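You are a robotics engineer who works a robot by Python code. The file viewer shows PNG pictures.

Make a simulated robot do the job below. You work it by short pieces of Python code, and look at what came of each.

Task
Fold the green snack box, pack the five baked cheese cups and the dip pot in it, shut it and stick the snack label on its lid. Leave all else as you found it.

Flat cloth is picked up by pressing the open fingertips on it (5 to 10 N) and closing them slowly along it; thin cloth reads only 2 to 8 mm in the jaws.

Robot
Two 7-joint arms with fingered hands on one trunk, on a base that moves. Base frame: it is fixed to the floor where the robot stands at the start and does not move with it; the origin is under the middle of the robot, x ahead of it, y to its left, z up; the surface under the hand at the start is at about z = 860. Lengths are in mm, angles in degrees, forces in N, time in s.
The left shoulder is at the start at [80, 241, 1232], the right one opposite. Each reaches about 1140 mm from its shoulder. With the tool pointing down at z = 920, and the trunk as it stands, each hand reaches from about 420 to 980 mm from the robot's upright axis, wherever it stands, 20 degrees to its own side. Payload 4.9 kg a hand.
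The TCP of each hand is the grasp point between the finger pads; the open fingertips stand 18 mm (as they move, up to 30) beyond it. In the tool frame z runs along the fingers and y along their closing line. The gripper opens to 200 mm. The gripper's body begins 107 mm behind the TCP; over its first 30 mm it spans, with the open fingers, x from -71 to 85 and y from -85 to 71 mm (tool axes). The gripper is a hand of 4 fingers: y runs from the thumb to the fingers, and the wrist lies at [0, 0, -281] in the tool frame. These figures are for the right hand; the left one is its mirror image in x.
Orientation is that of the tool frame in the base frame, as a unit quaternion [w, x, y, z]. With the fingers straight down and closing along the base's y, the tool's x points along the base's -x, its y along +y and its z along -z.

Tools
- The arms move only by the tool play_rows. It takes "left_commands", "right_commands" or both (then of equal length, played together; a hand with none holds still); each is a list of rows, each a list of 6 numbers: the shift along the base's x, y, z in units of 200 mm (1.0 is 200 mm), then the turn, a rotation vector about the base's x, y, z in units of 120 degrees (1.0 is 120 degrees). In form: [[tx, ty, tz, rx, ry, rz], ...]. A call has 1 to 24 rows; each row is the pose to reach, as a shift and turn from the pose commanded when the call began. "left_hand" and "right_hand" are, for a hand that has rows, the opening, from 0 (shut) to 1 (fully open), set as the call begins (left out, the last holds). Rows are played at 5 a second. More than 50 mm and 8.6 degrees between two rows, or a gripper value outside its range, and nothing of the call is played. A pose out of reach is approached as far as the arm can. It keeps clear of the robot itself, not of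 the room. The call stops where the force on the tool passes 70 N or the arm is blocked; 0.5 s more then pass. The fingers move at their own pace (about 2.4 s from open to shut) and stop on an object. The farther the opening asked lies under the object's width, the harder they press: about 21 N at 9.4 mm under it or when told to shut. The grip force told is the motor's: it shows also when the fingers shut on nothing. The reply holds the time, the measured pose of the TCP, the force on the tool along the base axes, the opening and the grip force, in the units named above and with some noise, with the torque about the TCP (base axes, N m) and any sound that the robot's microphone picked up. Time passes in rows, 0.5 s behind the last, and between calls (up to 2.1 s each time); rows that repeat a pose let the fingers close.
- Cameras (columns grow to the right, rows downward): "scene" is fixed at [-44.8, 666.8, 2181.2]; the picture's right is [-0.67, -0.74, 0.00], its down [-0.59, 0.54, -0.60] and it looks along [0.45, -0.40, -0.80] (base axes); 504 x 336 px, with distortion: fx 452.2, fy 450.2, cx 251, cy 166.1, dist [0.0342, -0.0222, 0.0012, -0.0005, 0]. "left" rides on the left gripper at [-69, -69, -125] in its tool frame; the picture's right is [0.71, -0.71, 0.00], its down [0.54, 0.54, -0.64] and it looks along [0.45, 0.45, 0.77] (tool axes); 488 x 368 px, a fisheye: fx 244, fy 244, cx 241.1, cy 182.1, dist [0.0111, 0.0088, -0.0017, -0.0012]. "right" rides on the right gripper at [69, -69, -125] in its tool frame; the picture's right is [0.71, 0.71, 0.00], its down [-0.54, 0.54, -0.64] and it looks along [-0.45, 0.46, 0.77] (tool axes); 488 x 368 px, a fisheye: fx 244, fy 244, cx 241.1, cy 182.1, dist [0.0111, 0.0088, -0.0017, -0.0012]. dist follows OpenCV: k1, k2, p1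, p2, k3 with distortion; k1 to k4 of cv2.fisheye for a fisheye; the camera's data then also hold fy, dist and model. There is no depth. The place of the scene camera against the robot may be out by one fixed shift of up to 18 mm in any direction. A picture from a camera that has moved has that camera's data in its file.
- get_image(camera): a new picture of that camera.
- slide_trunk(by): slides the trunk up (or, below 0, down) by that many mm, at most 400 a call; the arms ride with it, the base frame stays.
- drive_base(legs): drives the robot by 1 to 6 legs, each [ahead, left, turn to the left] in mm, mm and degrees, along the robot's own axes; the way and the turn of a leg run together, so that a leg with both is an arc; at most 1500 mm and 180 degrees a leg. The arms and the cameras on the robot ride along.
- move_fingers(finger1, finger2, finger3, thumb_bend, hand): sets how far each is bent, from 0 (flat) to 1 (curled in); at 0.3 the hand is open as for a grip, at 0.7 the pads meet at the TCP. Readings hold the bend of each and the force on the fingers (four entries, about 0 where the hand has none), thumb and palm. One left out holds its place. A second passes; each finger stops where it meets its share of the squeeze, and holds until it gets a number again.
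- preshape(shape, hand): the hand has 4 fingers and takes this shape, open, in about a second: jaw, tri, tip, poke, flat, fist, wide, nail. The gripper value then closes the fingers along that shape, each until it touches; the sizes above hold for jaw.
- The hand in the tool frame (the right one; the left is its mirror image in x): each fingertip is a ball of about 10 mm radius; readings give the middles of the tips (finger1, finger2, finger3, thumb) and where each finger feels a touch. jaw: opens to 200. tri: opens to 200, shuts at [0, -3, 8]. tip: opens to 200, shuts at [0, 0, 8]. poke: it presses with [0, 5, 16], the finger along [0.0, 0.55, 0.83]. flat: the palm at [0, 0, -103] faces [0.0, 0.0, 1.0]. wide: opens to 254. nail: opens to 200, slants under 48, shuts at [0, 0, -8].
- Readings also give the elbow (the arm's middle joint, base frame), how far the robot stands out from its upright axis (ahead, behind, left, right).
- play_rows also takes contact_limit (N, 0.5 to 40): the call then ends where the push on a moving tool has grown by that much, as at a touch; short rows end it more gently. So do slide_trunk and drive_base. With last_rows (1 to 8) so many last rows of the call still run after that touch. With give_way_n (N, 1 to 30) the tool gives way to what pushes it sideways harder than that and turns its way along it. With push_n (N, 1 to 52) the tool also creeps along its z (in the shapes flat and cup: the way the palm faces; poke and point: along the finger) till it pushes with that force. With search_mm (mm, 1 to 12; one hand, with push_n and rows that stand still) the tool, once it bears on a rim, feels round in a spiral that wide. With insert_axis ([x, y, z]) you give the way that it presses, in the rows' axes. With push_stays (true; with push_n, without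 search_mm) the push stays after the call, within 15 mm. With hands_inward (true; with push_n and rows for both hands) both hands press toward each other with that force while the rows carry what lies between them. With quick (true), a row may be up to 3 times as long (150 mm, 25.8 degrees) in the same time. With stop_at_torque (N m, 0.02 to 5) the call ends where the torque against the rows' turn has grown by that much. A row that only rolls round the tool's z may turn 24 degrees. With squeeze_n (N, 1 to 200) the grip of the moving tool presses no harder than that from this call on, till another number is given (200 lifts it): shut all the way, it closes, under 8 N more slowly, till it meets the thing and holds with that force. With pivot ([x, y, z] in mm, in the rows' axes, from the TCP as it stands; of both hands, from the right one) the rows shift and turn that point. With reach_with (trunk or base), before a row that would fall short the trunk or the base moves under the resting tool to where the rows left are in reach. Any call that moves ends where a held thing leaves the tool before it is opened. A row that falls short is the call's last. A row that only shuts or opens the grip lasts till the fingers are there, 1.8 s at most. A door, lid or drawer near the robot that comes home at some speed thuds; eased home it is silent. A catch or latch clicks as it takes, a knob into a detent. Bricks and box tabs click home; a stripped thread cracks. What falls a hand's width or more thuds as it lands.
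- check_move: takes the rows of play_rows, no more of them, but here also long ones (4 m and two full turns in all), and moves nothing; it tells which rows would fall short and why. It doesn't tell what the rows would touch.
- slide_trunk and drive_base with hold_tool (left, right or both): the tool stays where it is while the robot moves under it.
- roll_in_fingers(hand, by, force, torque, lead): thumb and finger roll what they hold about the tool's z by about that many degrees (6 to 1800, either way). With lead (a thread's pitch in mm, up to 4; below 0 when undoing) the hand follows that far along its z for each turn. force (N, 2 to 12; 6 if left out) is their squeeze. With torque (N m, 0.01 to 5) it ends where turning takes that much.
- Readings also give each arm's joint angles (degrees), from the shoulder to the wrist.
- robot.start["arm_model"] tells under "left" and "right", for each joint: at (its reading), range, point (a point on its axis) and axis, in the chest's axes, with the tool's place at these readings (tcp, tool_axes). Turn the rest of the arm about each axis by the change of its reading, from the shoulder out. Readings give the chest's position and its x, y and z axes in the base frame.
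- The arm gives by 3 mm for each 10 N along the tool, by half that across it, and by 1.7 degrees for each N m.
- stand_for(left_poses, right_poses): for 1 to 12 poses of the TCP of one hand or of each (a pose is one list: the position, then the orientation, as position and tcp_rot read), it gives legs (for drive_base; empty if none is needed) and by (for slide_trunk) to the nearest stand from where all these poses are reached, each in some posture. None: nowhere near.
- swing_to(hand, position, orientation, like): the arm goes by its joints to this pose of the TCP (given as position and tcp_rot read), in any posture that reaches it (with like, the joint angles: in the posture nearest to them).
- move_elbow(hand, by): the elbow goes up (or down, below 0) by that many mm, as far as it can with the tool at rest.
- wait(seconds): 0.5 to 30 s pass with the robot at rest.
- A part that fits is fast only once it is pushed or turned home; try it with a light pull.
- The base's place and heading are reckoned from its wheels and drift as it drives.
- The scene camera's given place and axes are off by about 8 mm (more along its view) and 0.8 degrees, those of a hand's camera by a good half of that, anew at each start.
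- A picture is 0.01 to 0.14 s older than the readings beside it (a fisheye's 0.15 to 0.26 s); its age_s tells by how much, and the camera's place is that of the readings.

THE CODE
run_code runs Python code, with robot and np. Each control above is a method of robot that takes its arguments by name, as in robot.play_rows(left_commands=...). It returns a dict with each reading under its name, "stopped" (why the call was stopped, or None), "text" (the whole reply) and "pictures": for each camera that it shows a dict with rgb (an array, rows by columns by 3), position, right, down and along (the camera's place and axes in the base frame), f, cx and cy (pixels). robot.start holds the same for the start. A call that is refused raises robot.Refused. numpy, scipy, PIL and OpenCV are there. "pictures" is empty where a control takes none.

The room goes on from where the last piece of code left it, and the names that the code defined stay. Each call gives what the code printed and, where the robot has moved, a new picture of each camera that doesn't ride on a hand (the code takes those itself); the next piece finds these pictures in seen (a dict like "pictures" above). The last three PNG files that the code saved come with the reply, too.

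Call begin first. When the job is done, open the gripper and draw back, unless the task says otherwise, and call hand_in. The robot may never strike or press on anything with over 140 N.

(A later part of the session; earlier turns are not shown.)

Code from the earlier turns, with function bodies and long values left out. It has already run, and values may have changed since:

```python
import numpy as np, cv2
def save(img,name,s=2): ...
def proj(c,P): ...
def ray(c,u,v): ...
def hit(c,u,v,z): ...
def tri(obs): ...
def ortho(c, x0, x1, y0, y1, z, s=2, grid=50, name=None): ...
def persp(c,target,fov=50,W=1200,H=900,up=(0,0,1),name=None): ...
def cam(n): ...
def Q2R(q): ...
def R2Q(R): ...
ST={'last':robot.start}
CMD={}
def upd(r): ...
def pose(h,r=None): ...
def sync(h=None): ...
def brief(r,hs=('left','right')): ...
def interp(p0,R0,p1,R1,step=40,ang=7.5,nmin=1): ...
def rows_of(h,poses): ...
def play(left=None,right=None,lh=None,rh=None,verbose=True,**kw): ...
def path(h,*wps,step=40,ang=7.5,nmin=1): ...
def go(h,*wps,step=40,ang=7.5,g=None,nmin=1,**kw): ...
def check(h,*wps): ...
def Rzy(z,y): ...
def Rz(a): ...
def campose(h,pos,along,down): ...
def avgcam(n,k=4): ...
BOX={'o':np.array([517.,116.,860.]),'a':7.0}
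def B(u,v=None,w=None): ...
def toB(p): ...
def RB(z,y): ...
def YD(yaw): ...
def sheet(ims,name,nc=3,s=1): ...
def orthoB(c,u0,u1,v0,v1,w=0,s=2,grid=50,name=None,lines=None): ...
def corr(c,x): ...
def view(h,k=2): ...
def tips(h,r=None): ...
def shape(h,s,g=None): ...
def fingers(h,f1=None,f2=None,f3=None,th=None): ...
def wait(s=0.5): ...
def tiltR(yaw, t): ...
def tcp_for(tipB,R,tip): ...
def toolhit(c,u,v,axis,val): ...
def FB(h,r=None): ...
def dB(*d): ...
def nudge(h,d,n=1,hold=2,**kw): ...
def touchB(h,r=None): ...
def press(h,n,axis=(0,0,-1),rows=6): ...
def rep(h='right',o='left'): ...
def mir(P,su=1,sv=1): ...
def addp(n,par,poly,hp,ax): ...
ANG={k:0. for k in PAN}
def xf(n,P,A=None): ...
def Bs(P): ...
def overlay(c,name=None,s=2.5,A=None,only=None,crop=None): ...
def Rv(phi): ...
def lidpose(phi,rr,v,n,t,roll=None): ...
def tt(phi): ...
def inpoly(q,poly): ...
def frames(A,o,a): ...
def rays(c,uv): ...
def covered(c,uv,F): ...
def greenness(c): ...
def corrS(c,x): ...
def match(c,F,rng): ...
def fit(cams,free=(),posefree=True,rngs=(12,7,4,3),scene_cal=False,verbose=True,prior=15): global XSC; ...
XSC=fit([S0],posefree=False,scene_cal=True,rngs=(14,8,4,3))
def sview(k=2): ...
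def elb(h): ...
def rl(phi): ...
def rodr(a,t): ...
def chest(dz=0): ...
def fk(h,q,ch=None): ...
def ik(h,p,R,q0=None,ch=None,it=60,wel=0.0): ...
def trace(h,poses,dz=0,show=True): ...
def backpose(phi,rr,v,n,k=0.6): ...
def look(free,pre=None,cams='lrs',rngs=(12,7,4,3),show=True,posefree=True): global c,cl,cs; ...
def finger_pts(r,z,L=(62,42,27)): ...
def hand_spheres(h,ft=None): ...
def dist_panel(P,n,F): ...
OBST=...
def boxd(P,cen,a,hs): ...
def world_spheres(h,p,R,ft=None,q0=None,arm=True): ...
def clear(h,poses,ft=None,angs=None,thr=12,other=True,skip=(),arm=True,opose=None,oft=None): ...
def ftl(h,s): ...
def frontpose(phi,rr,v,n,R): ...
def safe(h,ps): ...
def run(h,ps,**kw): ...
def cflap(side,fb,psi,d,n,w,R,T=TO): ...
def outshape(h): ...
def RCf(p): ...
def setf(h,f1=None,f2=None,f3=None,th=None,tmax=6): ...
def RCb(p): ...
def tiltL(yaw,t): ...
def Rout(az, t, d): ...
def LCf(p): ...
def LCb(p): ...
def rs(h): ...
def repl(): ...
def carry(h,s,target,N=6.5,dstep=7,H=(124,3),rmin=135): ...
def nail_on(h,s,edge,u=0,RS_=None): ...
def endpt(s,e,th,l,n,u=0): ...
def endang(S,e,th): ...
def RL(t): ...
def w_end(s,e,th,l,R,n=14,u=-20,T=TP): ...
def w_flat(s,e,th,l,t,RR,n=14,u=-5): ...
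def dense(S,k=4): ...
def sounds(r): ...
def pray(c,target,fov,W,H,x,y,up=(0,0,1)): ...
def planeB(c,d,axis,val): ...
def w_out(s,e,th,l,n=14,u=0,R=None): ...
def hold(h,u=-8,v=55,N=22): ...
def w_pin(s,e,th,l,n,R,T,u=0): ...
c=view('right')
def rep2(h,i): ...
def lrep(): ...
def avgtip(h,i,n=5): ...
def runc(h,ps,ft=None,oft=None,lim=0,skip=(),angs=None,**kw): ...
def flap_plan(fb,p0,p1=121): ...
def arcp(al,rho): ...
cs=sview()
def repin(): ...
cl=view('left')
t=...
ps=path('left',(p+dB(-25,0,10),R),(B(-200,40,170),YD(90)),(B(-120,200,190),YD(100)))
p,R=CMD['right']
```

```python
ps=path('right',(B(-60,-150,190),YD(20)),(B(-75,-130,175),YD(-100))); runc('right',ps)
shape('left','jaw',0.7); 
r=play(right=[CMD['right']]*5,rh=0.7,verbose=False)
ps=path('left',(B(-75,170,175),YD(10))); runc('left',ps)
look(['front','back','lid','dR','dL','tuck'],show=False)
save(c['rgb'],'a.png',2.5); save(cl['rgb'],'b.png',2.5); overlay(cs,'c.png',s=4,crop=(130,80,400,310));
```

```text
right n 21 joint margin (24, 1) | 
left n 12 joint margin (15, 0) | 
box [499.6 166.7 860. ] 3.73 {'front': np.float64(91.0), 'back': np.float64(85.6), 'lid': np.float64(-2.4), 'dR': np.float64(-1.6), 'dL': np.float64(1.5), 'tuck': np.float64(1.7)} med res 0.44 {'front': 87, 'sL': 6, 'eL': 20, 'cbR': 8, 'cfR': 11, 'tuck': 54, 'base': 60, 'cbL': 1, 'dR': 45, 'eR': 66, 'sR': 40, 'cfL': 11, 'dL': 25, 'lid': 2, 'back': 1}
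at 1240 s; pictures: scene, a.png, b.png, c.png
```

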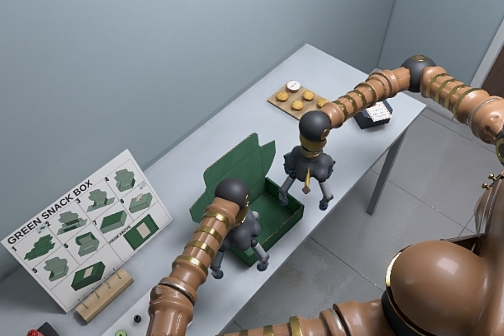

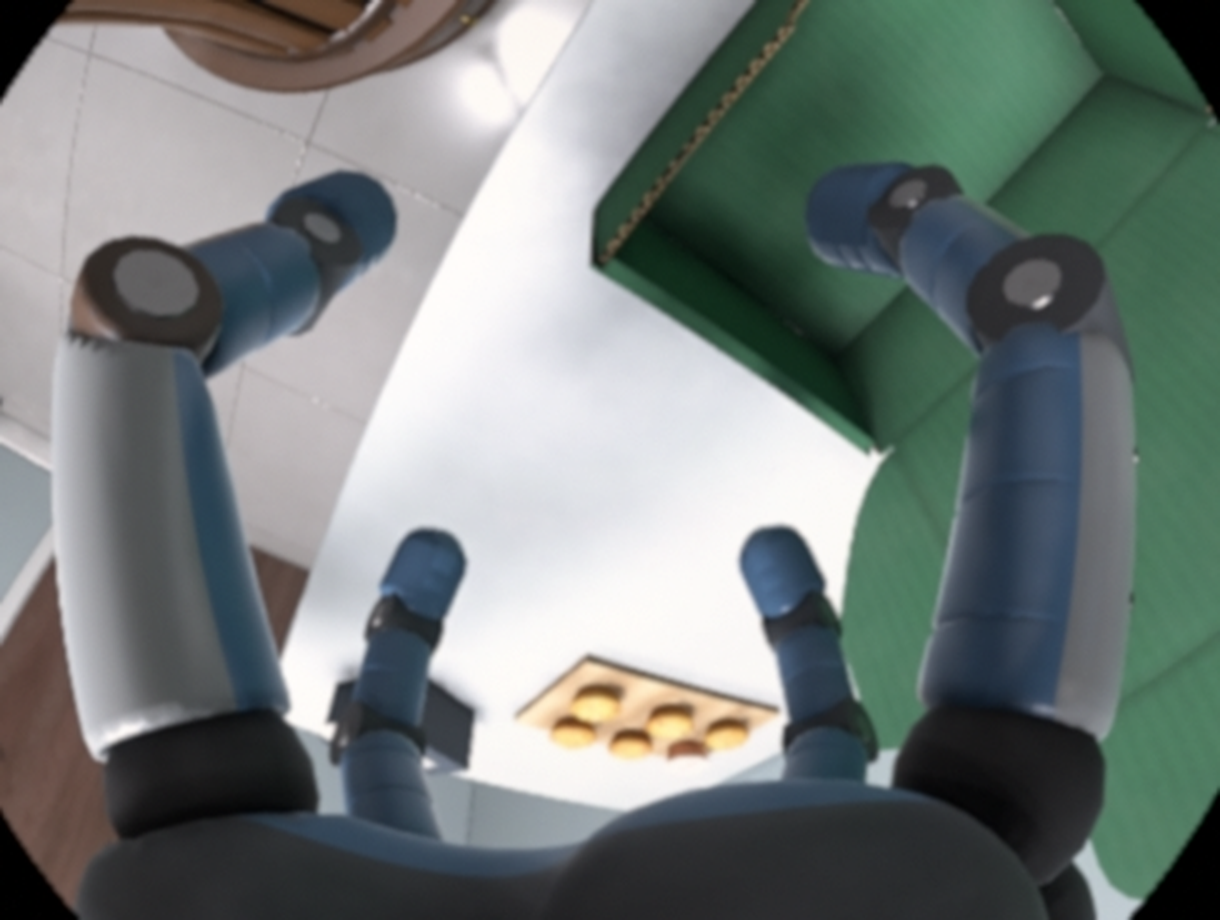

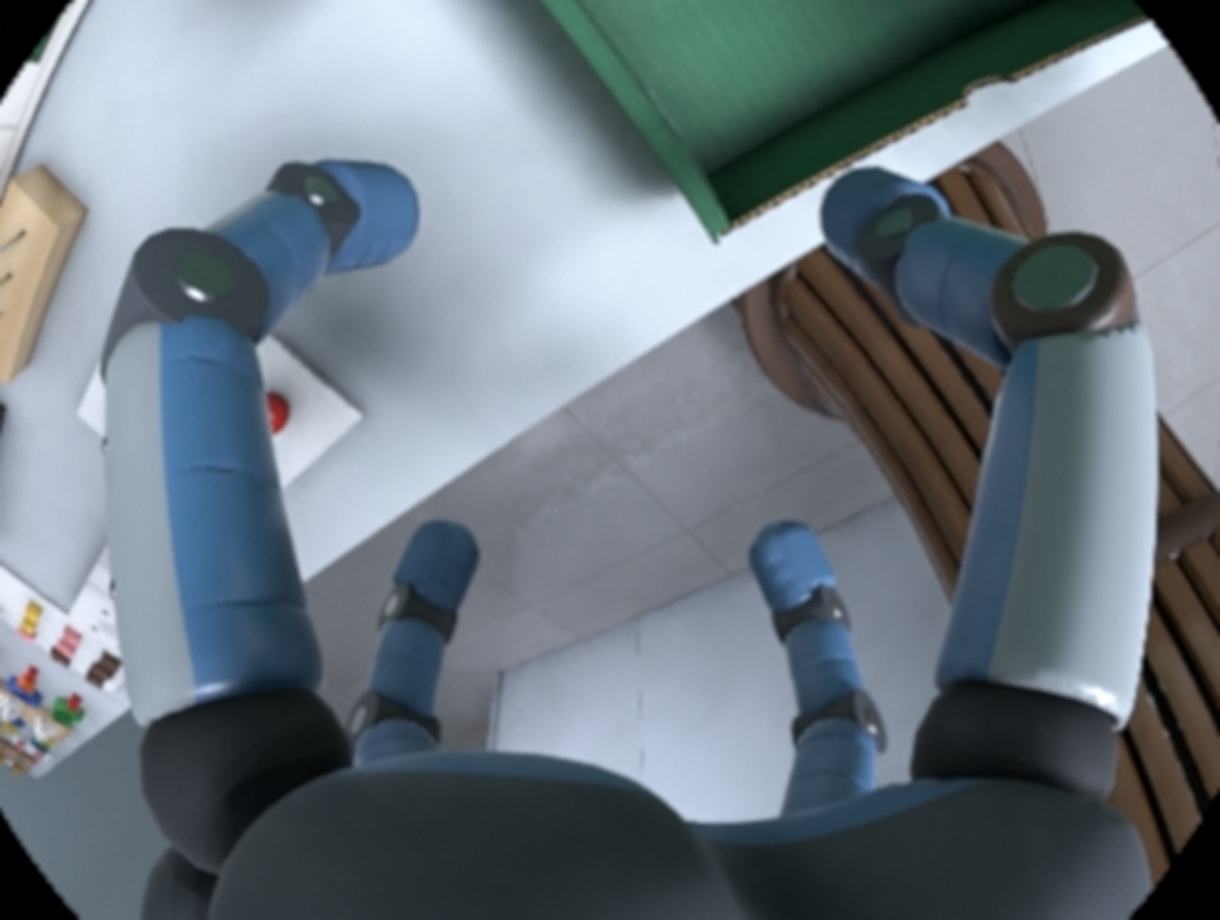

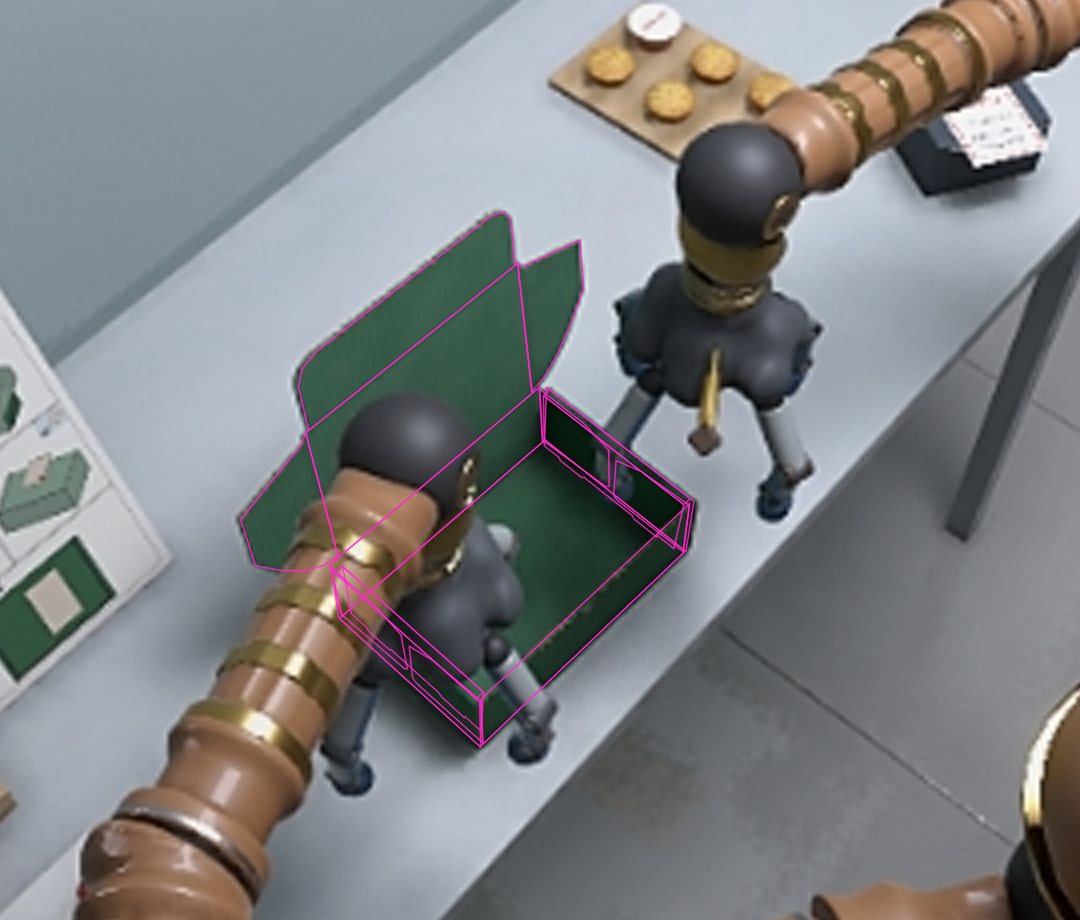

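```python
ps=path('right',(B(-70,-220,210),YD(-80)),(np.array([520,-230,1100.]),YD(-45))); runc('right',ps)
ps=path('left',(B(-110,260,215),YD(45))); runc('left',ps)
r=upd(robot.drive_base(legs=[[80,-90,0],[0,0,13]])); sync(); brief(r); print(r['robot x, y, heading'],elb('left'),elb('right'))
```

```text
right n 8 joint margin (19, 2) | 
left n 5 joint margin (17, 4) | 
t 1247.5 stopped: None
  left [ 366.5  432.2 1075. ] z [ 0.  0. -1.] y [-0.88  0.47 -0.  ] F [0.7, -0.3, -0.1] w 140.8 gf 0.1 ff [0.0, 0.1, 0.0, 0.0, 0.0, 0.1]
  right [ 655.7 -165.9 1099.6] z [ 0.  0. -1.] y [0.48 0.88 0.  ] F [0.9, -0.6, 0.2] w 139.8 gf 0.1 ff [0.0, 0.1, 0.0, 0.1, 0.0, 0.0]
[-4.5, -35.6, 19.9] [-446.  525.  538.] [ -70. -707.  503.]
at 1248 s; pictures: scene
```

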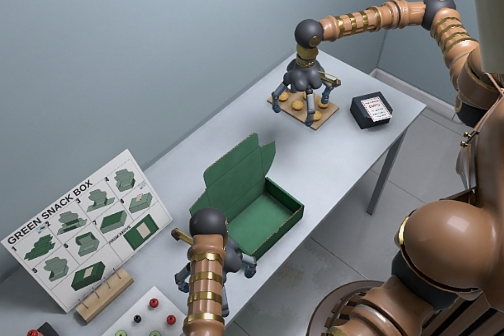

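```python
Rg=YD(-45); VC=[]
for i,p in enumerate([(720,-350,980),(800,-300,975),(800,-400,975),(880,-340,975)]):
    ps=path('right',(np.array(p,float),Rg)); runc('right',ps,ft=[[110,0,8],[0,110,8],[-110,0,8],[0,-110,8]],rh=1.0)
    wait(1); VC.append(view('right',3))
print(elb('right'))
sheet([v['rgb'] for v in VC],'a.png',2,s=1.7)
```

```text
right n 6 joint margin (24, 0) | 
right n 3 joint margin (29, 0) | 
right n 3 joint margin (31, 0) | 
right n 3 joint margin (32, 0) | 
[ -45. -672.  457.]
at 1259 s; pictures: scene, a.png
```

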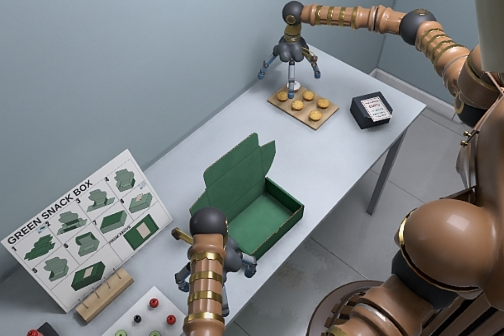

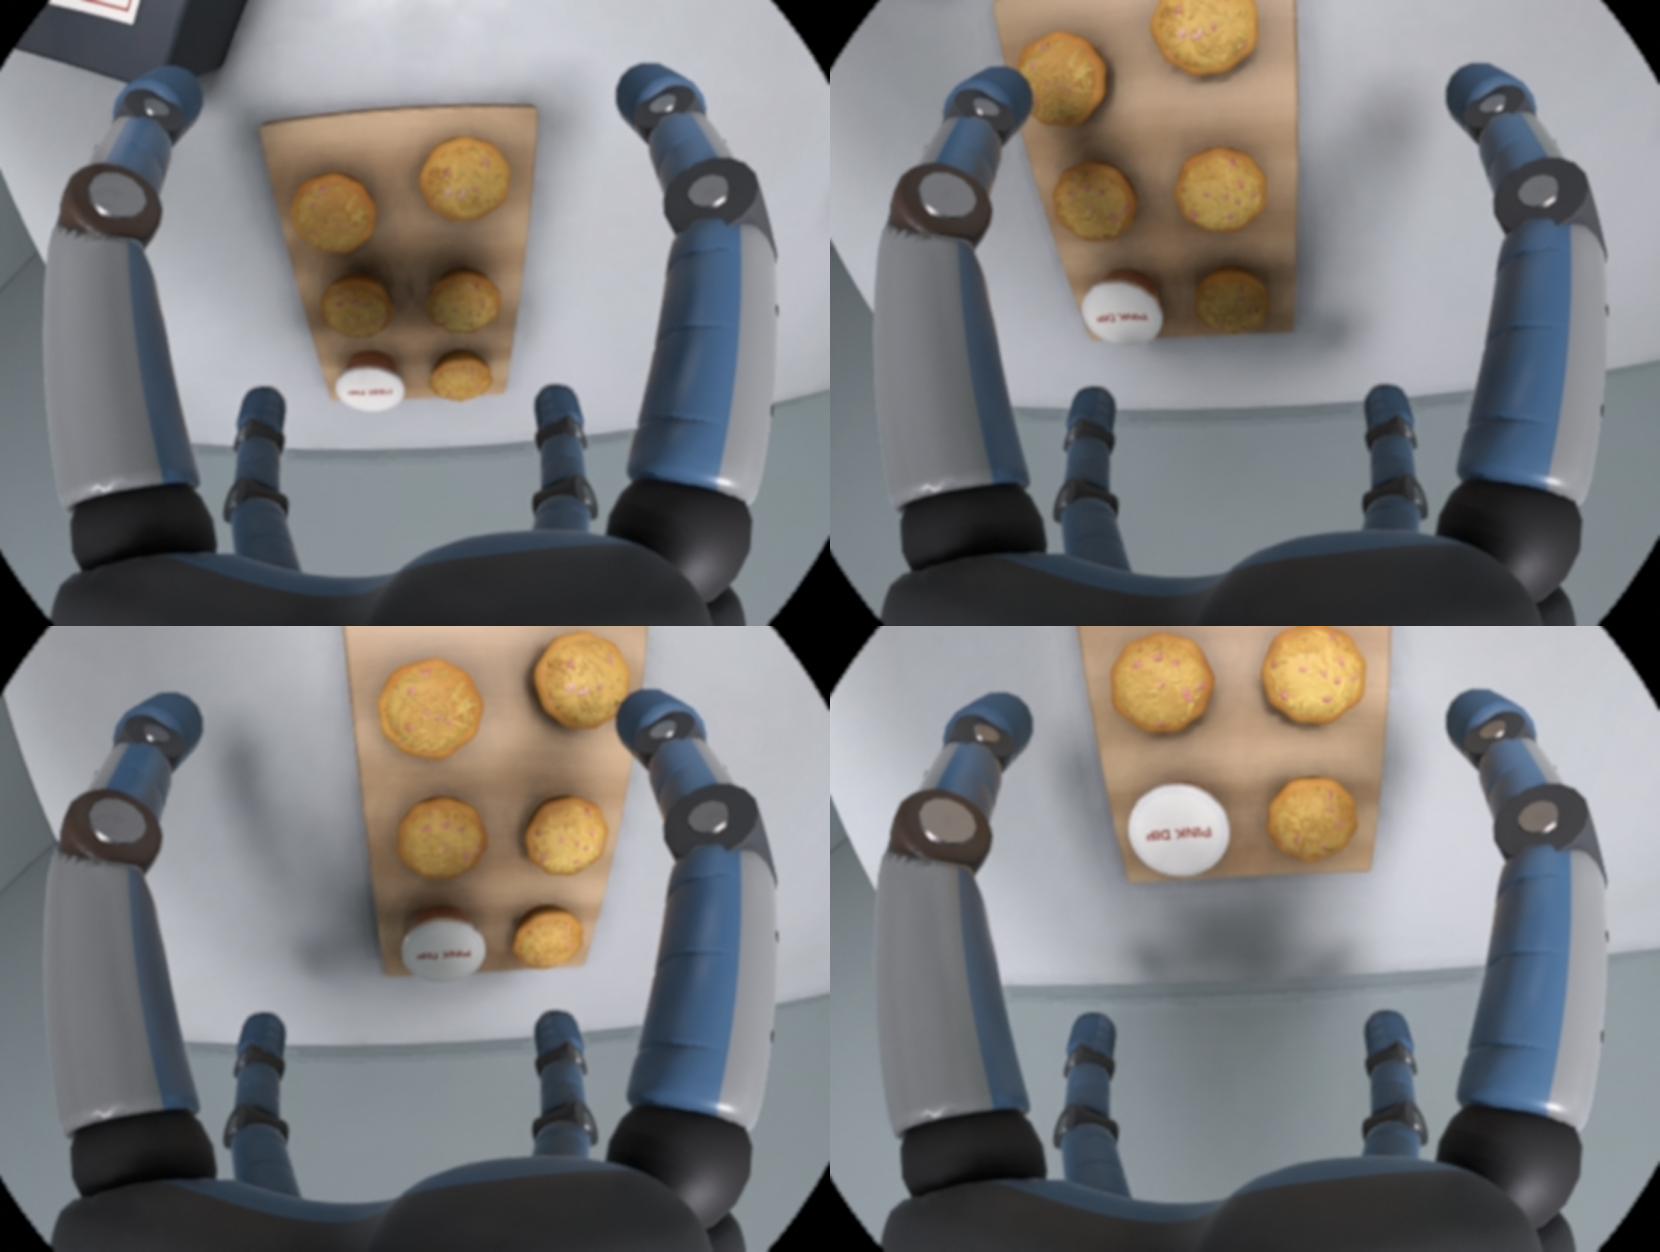

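```python
def px(i,x,y): return (VC[i],(x-830*(i%2)+0.5)/1.7-0.5,(y-626*(i//2)+0.5)/1.7-0.5)
OB={'c1':[(0,466,178),(1,1205,22),(2,582,680)],'c2':[(0,334,213),(1,1060,78),(2,431,708)],'c3':[(0,464,301),(1,1221,190),(2,567,835),(3,1314,673)],'c4':[(0,355,307),(1,1094,201),(2,442,838),(3,1162,682)],'c5':[(0,461,376),(1,1232,300),(2,549,938),(3,1312,819)],'pot':[(0,370,389),(1,1122,313),(2,443,949),(3,1179,830)],
'b1':[(0,506,392),(1,1295,331),(2,586,964),(3,1371,870)],'b2':[(0,331,400),(2,385,974),(3,1129,882)]}
IT={}
for k,o in OB.items():
    res=tri([px(*x) for x in o]); print(k,res); IT[k]=np.array(res[0] if isinstance(res,tuple) else res)
```

```text
c1 (array([ 706.84398213, -320.04464413,  887.3610346 ]), [array([0.2, 0.8]), array([ 0.5, -0.2]), array([-0.7, -0.8])])
c2 (array([ 731.77086112, -392.73021879,  887.9668115 ]), [array([0.4, 0.7]), array([ 0.3, -0.5]), array([-0.9, -0.4])])
c3 (array([ 794.41366096, -309.40850798,  887.09413256]), [array([0.4, 1.3]), array([ 0.3, -1.3]), array([-1.2, -0.6]), array([0.6, 0.3])])
c4 (array([ 802.63541881, -381.45520786,  887.40107127]), [array([1. , 1.1]), array([ 0.1, -0.7]), array([-1.2, -0.7]), array([-0.1,  0.2])])
c5 (array([ 873.1209389 , -299.87379299,  885.04685473]), [array([0.5, 1.2]), array([ 0.2, -0.5]), array([-1.4, -0.7]), array([ 0.8, -0.3])])
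pot (array([ 880.22163254, -372.47764264,  893.7211181 ]), [array([0.3, 0.3]), array([-0.2, -0.7]), array([-0.4,  0.2]), array([0.3, 0.1])])
b1 (array([ 912.56538399, -251.00724191,  869.2858578 ]), [array([0.1, 0.9]), array([ 0.1, -0.9]), array([-1.1, -0.2]), array([ 1.1, -0. ])])
b2 (array([ 930.98177135, -410.62672599,  868.13255455]), [array([0.4, 0.2]), array([-0.5, -0. ]), array([-0. , -0.2])])
at 1259 s; pictures: none, as the robot has not moved
```

```python
p,R=campose('right',(560,-345,940),(1,0,0.0),(0,0,1))
ps=path('right',(np.array([780,-340,1010.]),Rg),(p+[0,0,40],R),(p,R))
r=play(right=[CMD['right']]*8,rh=0.25,verbose=False)
runc('right',ps); wait(1); cv=view('right',4)
persp(cv,(740,-350,880),fov=45,W=1300,H=700,name='a.png'); save(cv['rgb'],'b.png',2)
```

```text
right n 11 joint margin (6, 9) | cups-f1T -10@10, cups-thT -10@10, cups-thd -8@10, cups-f1d -8@10, cups-thm -4@10, cups-f1m -4@10
Traceback (most recent call last):
  File "code148", line 4, in <module>
    runc('right',ps); wait(1); cv=view('right',4)
    ~~~~^^^^^^^^^^^^
  File "code121", line 5, in runc
    if m<lim: raise RuntimeError('clearance %.0f'%m)
              ^^^^^^^^^^^^^^^^^^^^^^^^^^^^^^^^^^^^^^
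RuntimeError: clearance -10
at 1263 s; pictures: scene
```

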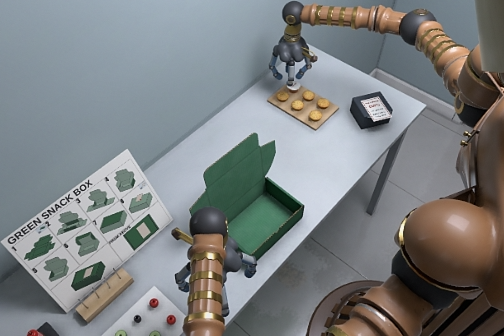

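```python
OBST['cups']=((801,-345,860),6.6,(124,82,37))
p,R=campose('right',(575,-345,955),(1,0,-0.05),(0,0,1))
ps=path('right',(np.array([780,-340,1010.]),Rg),(p+[0,0,40],R),(p,R))
runc('right',ps); wait(1); cv=view('right',4)
persp(cv,(740,-350,880),fov=50,W=1300,H=700,name='a.png'); save(cv['rgb'],'b.png',2)
```

```text
right n 11 joint margin (7, 9) | cups-f1T 11@10, cups-thT 11@10
at 1268 s; pictures: scene, a.png, b.png
```

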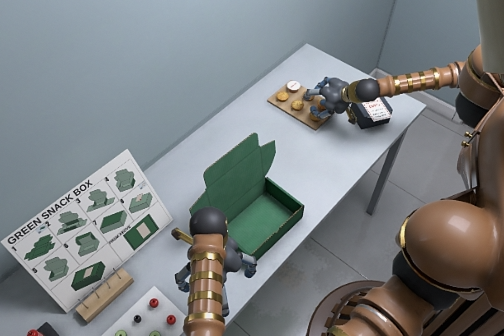

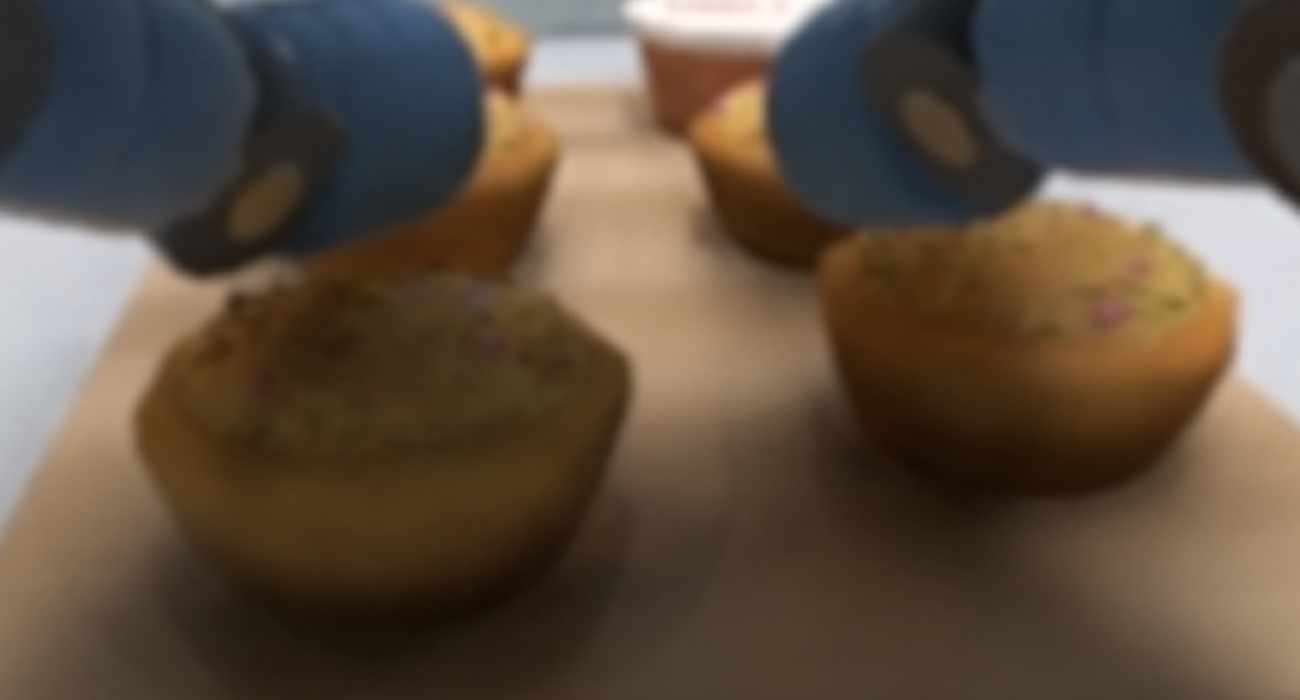

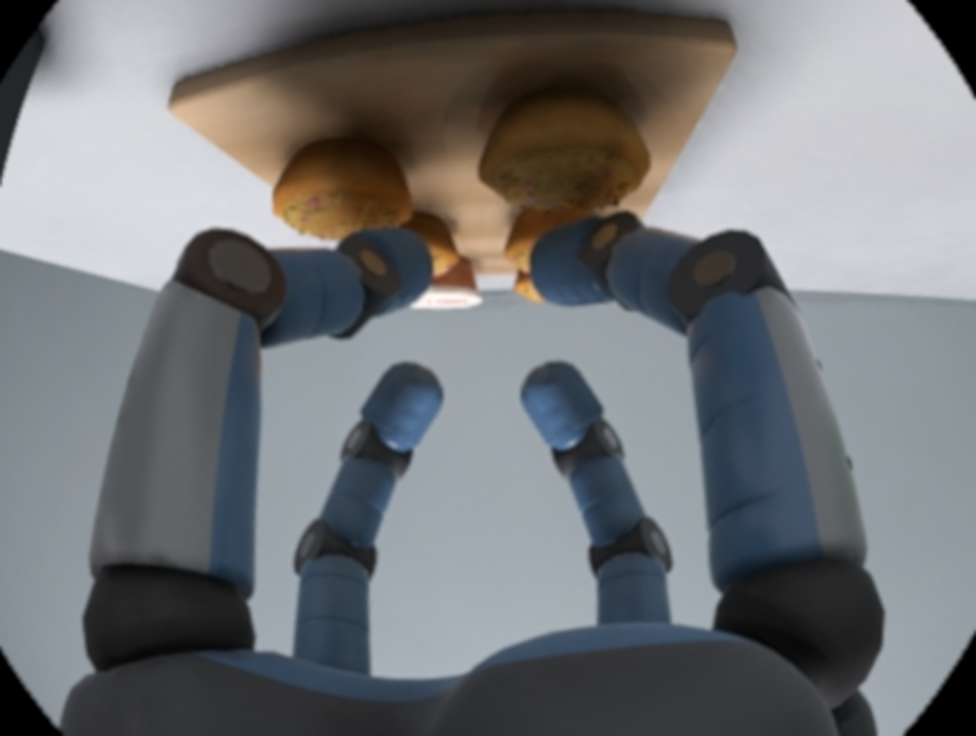

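```python
def ftg(r): return [[r,0,8],[0,r,8],[-r,0,8],[0,-r,8]]
S_,N_=hand_spheres('right',ftg(39)); 
for s_,n_ in zip(S_,N_):
    if str(n_).startswith('f2'): print(n_,s_.round(0))
F_=frames(ANG,BOX['o'],BOX['a'])
def boxclear(p,R,r=39):
    S_,N_=hand_spheres('right',ftg(r)); P=p+R.apply(S_[:,:3]); out={}
    for n in ['front','back','lid','tuck','iL','iR','sL','sR','dR','dL']:
        d=dist_panel(P,n,F_)-S_[:,3]; out[n]=round(float(d.min()),1)
    return out
for u,v in [(0,0),(15,50),(-15,50),(-20,56),(20,56),(30,56)]:
    print(u,v,boxclear(B(u,v,23.5),YD(-45)))
```

```text
f2p [   0.   57. -112.   13.]
f2p [   0.   60. -100.   13.]
f2p [  0.  63. -88.  13.]
f2p [  0.  65. -76.  13.]
f2p [  0.  68. -64.  13.]
f2m [  0.  71. -52.  12.]
f2m [  0.  68. -42.  12.]
f2m [  0.  64. -32.  12.]
f2m [  0.  61. -22.  12.]
f2d [  0.  58. -12.  10.]
f2d [ 0. 48. -2. 10.]
f2T [ 0. 39.  8. 10.]
0 0 {'front': 18.2, 'back': 24.9, 'lid': 25.8, 'tuck': 65.3, 'iL': 51.5, 'iR': 51.5, 'sL': 54.7, 'sR': 54.7, 'dR': 61.1, 'dL': 61.0}
15 50 {'front': 33.2, 'back': 9.9, 'lid': 11.0, 'tuck': 50.4, 'iL': 1.5, 'iR': 101.5, 'sL': 4.9, 'sR': 104.5, 'dR': 102.8, 'dL': 14.8}
-15 50 {'front': 3.2, 'back': 39.8, 'lid': 40.7, 'tuck': 80.2, 'iL': 1.5, 'iR': 101.5, 'sL': 4.9, 'sR': 104.5, 'dR': 112.1, 'dL': 42.6}
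-20 56 {'front': -1.8, 'back': 44.8, 'lid': 45.6, 'tuck': 85.2, 'iL': -4.5, 'iR': 107.5, 'sL': -1.1, 'sR': 110.5, 'dR': 119.7, 'dL': 46.5}
20 56 {'front': 38.2, 'back': 4.9, 'lid': 6.2, 'tuck': 45.4, 'iL': -4.5, 'iR': 107.5, 'sL': -1.1, 'sR': 110.5, 'dR': 107.8, 'dL': 8.0}
30 56 {'front': 48.2, 'back': -5.0, 'lid': -3.4, 'tuck': 35.4, 'iL': -4.5, 'iR': 107.5, 'sL': -1.1, 'sR': 110.5, 'dR': 106.8, 'dL': -0.6}
at 1268 s; pictures: none, as the robot has not moved
```

```python
Rg=YD(-45)
def pick(k,g=0.31,zt=890.5,sq=4):
    c_=IT[k]; h='right'
    ps=path(h,(np.array([c_[0],c_[1],985.]),Rg),(np.array([c_[0],c_[1],925.]),Rg))
    run(h,ps,rh=g,squeeze_n=sq); wait(1); rs(h)
    v=view(h); 
    r=go(h,(np.array([c_[0],c_[1],zt]),Rg),step=4,contact_limit=2,verbose=False)
    print(k,pose(h)[0].round(1),r['stopped'],r['right_finger forces'],FB(h).round(1))
    return v
def grip(sq=4):
    h='right'; r=play(right=[CMD[h]]*12,rh=0,squeeze_n=sq,verbose=False); r=wait(1)
    print('w',r['right_grip_width'],'gf',r['right_gripper_force'],r['right_finger forces'],r['right_fingertips'],FB(h).round(1),sounds(r))
p,R=CMD['right']; run('right',path('right',(p+[0,0,45],R),(np.array([707,-320,1000.]),Rg)))
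v=pick('c1'); v2=view('right'); sheet([v['rgb'],v2['rgb']],'a.png',2,s=1.7)
```

```text
c1 [ 707.2 -319.   891.4] stopped in row 9 (right hand): the force on the tool changed by as much as was asked; the commanded pose now lies on the row's line, as far along as the tool got [0.0, 0.6, 0.0, 0.0, 0.1, 0.0] [-0.6  0.1  0.3]
at 1277 s; pictures: scene, a.png
```

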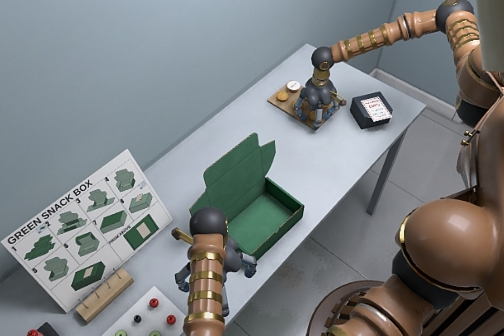

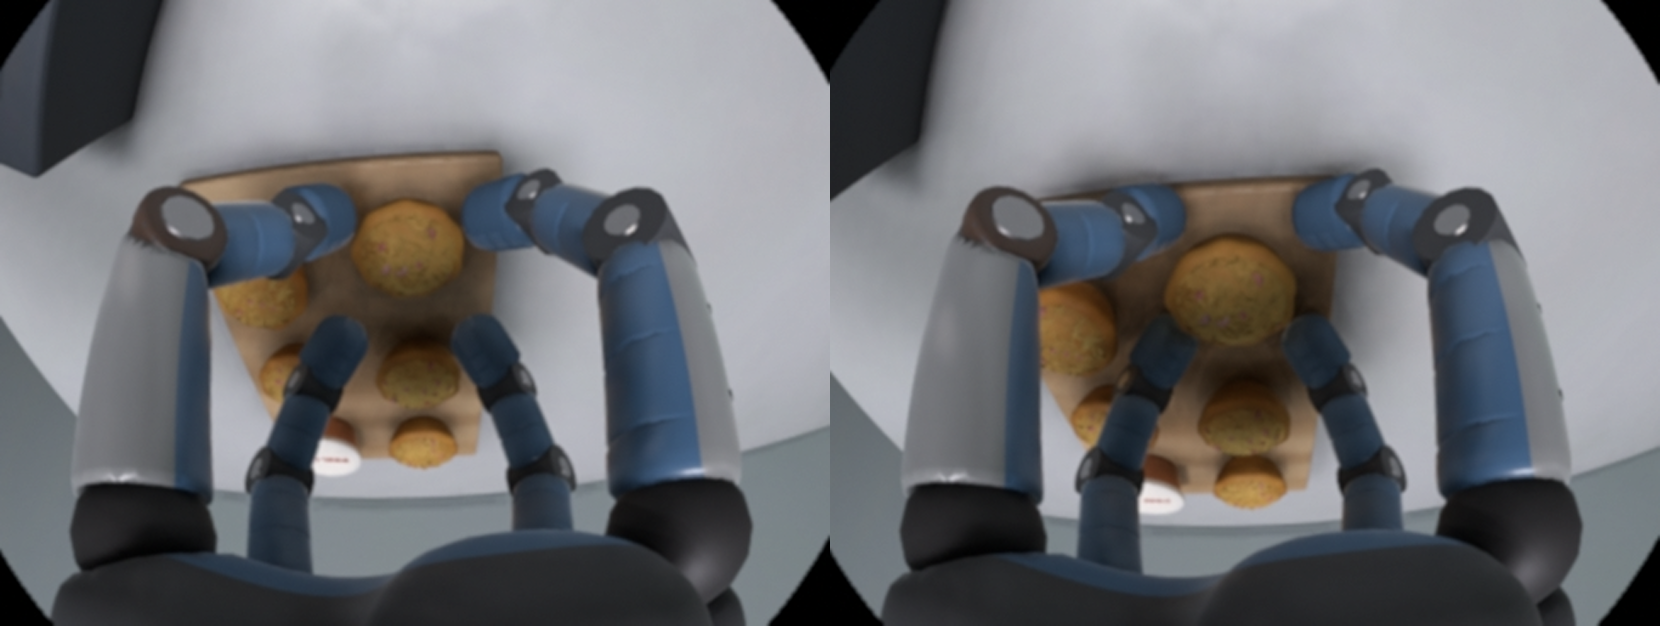

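```python
r=wait(.5); p,R=pose('right'); print(p,r.get('right_touch'),r['right_fingertips'],r['right_finger forces'])
if r.get('right_touch'): print([None if t is None else (p+R.apply(t)).round(1) for t in r['right_touch']])
print(hit(v,(408+.5)/1.7-.5,(247+.5)/1.7-.5,888), hit(v2,(1232-830+.5)/1.7-.5,(291+.5)/1.7-.5,888))
print(tri([(v,(408+.5)/1.7-.5,(247+.5)/1.7-.5),(v2,(1232-830+.5)/1.7-.5,(291+.5)/1.7-.5)]+[px(*x) for x in OB['c1']]))
sheet([ortho(v,660,760,-370,-270,888,s=6,grid=10),ortho(v2,660,760,-370,-270,888,s=6,grid=10)],'a.png',2)
```

```text
[ 707.1 -319.   891.4] None [[39.8, 0.3, 7.8], [0.1, 40.9, 8.2], [-40.5, -0.4, 8.1], [0.5, -39.9, 8.3]] [0.0, 0.2, 0.0, 0.0, 0.0, 0.0]
[ 706.36204289 -322.78364929  888.        ] [ 706.57153198 -321.73810878  888.        ]
(array([ 706.61494855, -321.03639624,  888.13384275]), [array([2.3, 0.5]), array([1. , 0.2]), array([-0.7,  0.8]), array([-0.8, -0.4]), array([-1.4, -1.2])])
at 1278 s; pictures: scene, a.png
```

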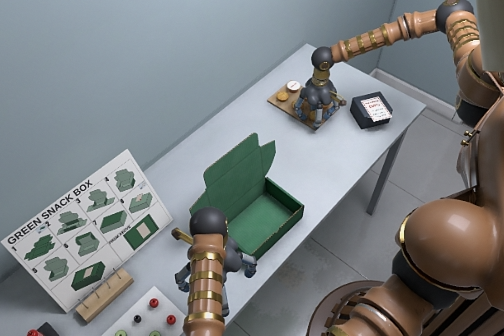

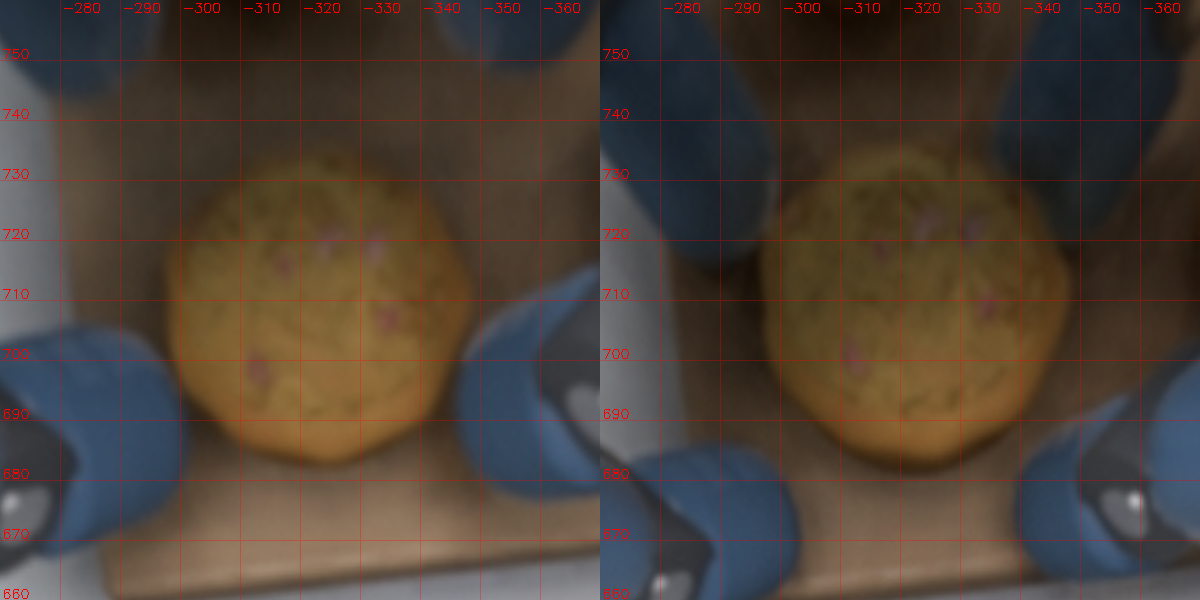

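```python
go('right',(np.array([708,-321.8,892.5]),Rg),verbose=False)
grip(4)
r=nudge('right',(0,0,32),n=6,hold=2); print(r['stopped'],r['right_grip_width'],r['right_finger forces'],FB('right').round(2))
wait(2); print(FB('right').round(2))
v=view('right'); save(v['rgb'],'a.png',2)
```

```text
w 45.4 gf 3.6 [3.1, 3.3, 2.9, 0.1, 2.8, 0.0] [[32.0, -0.5, 8.0], [0.1, 30.9, 7.6], [-30.8, 0.0, 8.4], [0.1, -31.5, 8.0]] [-0.1 -0.1  0.2] []
None 45.1 [3.1, 2.9, 2.3, 0.1, 3.4, 0.0] [ 0.32 -0.   -0.26]
[-0.07  0.09 -0.39]
at 1287 s; pictures: scene, a.png
```

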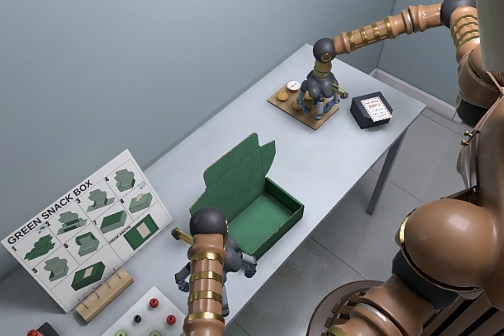

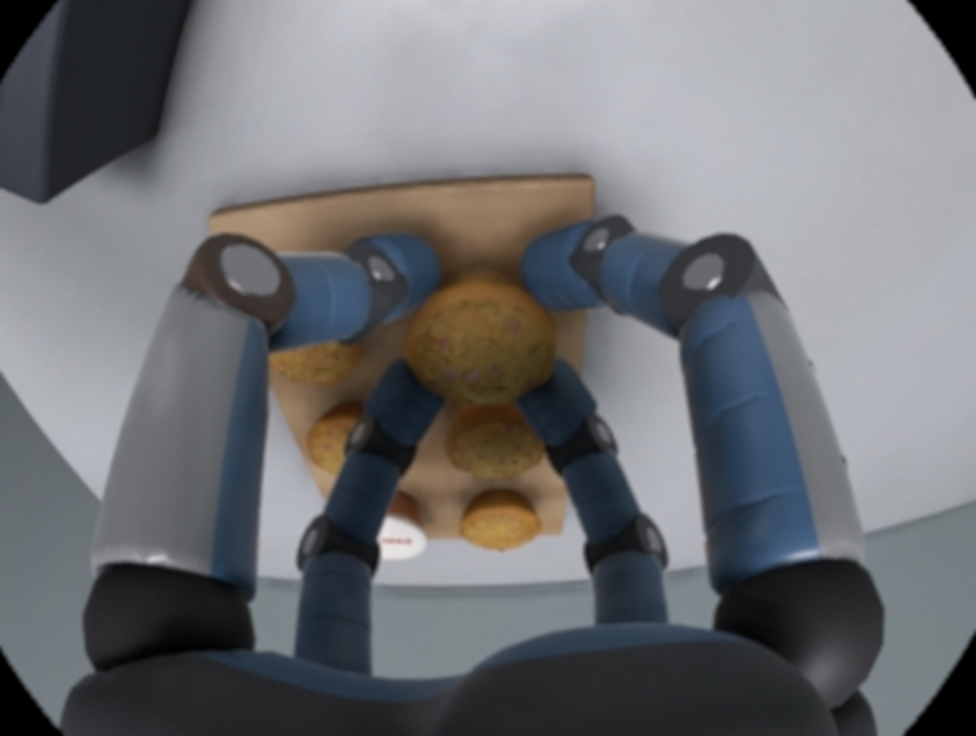

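```python
p,R=CMD['right']
ps=path('right',(p+[0,0,70],R),(B(-10,-260,135),Rg),(B(-15,-40,130),Rg),step=30)
runc('right',ps); print(elb('right'),ST['last']['right_grip_width'])
cl=view('left'); c=view('right'); cs=sview()
fit([c,cl],['front','back','lid'])
sheet([overlay(c,s=1.6),overlay(cl,s=1.6)],'a.png',2)
dx=fit([cs],[],posefree=False,scene_cal=True); print(dx,XSC)
```

```text
right n 22 joint margin (13, 13) | 
[  61. -444.  470.] 45.5
box [500.  167.4 860. ] 3.61 {'front': np.float64(88.1), 'back': np.float64(86.2), 'lid': np.float64(-5.1)} med res 0.43 {'sL': 13, 'dL': 11, 'cfL': 10, 'cfR': 10, 'base': 49, 'front': 56, 'eL': 38, 'back': 1, 'eR': 26, 'dR': 7, 'sR': 16}
box [500.  167.4 860. ] 3.61 {} med res 0.56 {'cfL': 8, 'dL': 11, 'cfR': 13, 'tuck': 38, 'front': 45, 'base': 56, 'eR': 19, 'eL': 25, 'lid': 1, 'back': 4, 'cbL': 14, 'sR': 6}
[-384.98333794   -0.44086492    0.65554739    2.49543781  -13.30756795
    1.16181317] [-1.24787441 11.64099102 13.36488063  0.28493096 -0.1650614   0.1403642 ]
at 1293 s; pictures: scene, a.png
```

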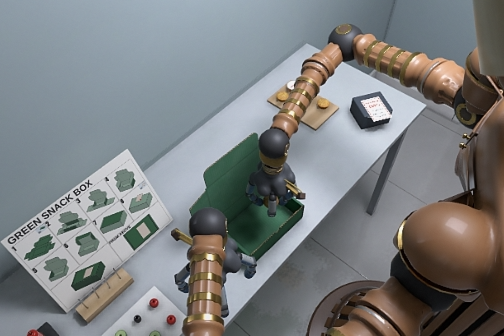

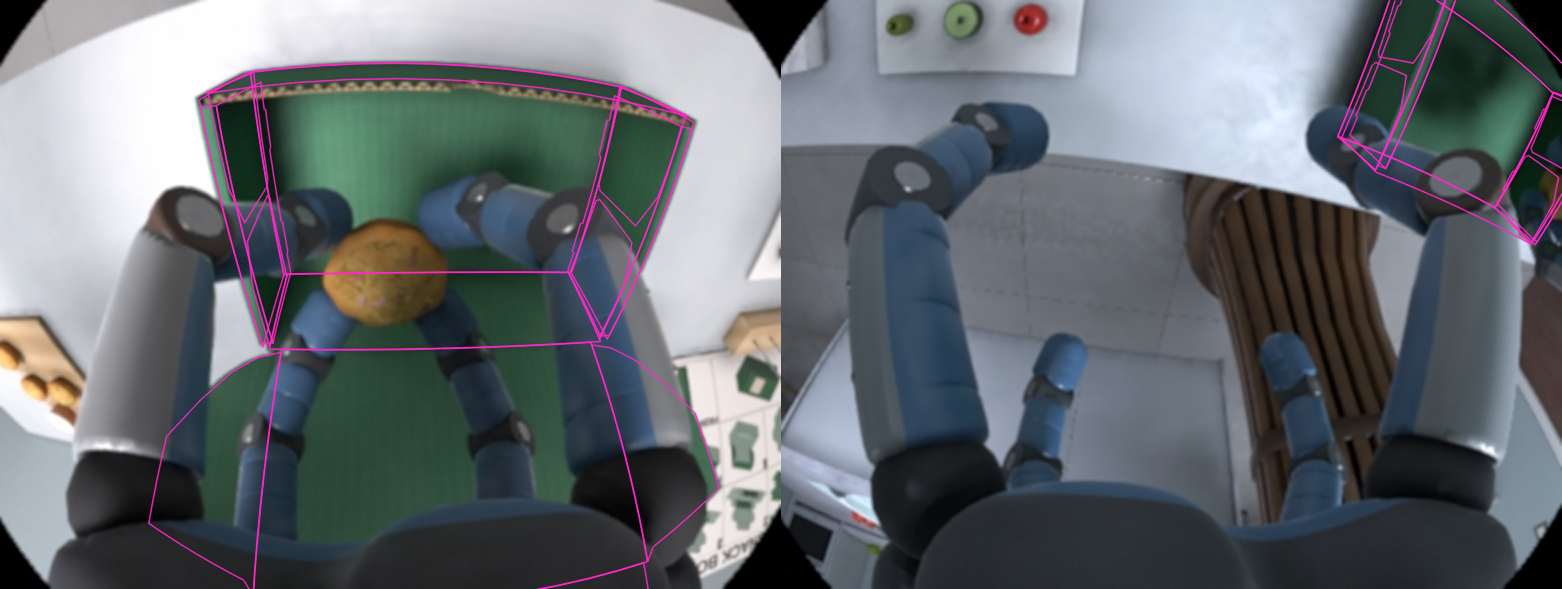

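```python
Rg=YD(-45); ANG['lid']=-3
def place(u,v,g=0.285,w0=25):
    h='right'
    ps=path(h,(B(u,v,125),Rg),(B(u,v,w0+10),Rg),step=20); runc(h,ps,lim=1); rs(h)
    r=go(h,(B(u,v,w0-3),Rg),step=1.5,contact_limit=1.5,verbose=False)
    print('down',toB(pose(h)[0]).round(1),r['stopped'],FB(h).round(1),r['right_grip_width'])
    r=play(right=[CMD[h]]*6,rh=g,verbose=False); print('open',r['stopped'],sounds(r)); r=wait(.5)
    if r['right_grip_width']<g*200-3: r=play(right=[CMD[h]]*6,rh=g,verbose=False)
    print(r['right_grip_width'],r['right_finger forces'],FB(h).round(1))
    p,R=CMD[h]; r=go(h,(p+[0,0,45],R),step=6,verbose=False); print(r['stopped'],sounds(r))
    if r['stopped']: go(h,(p+[0,0,45],R),step=6,verbose=False)
    return view(h)
v=place(17,45); save(v['rgb'],'a.png',2); orthoB(v,-90,90,-125,125,22,s=4,grid=20,name='b.png');
```

```text
right n 10 joint margin (31, 0) | iL-f2m 11@9, lid-palm 11@9, iL-f1m 11@9, lid-f2m 12@9
down [16.4 45.7 21.6] stopped in row 9 (right hand): the force on the tool changed by as much as was asked; the commanded pose now lies on the row's line, as far along as the tool got [ 0.4 -0.1  2.4] 45.0
open None []
55.6 [0.2, 0.4, 0.3, 0.0, 0.0, 0.0] [ 0.4 -0.1  0.8]
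None []
at 1305 s; pictures: scene, a.png, b.png
```

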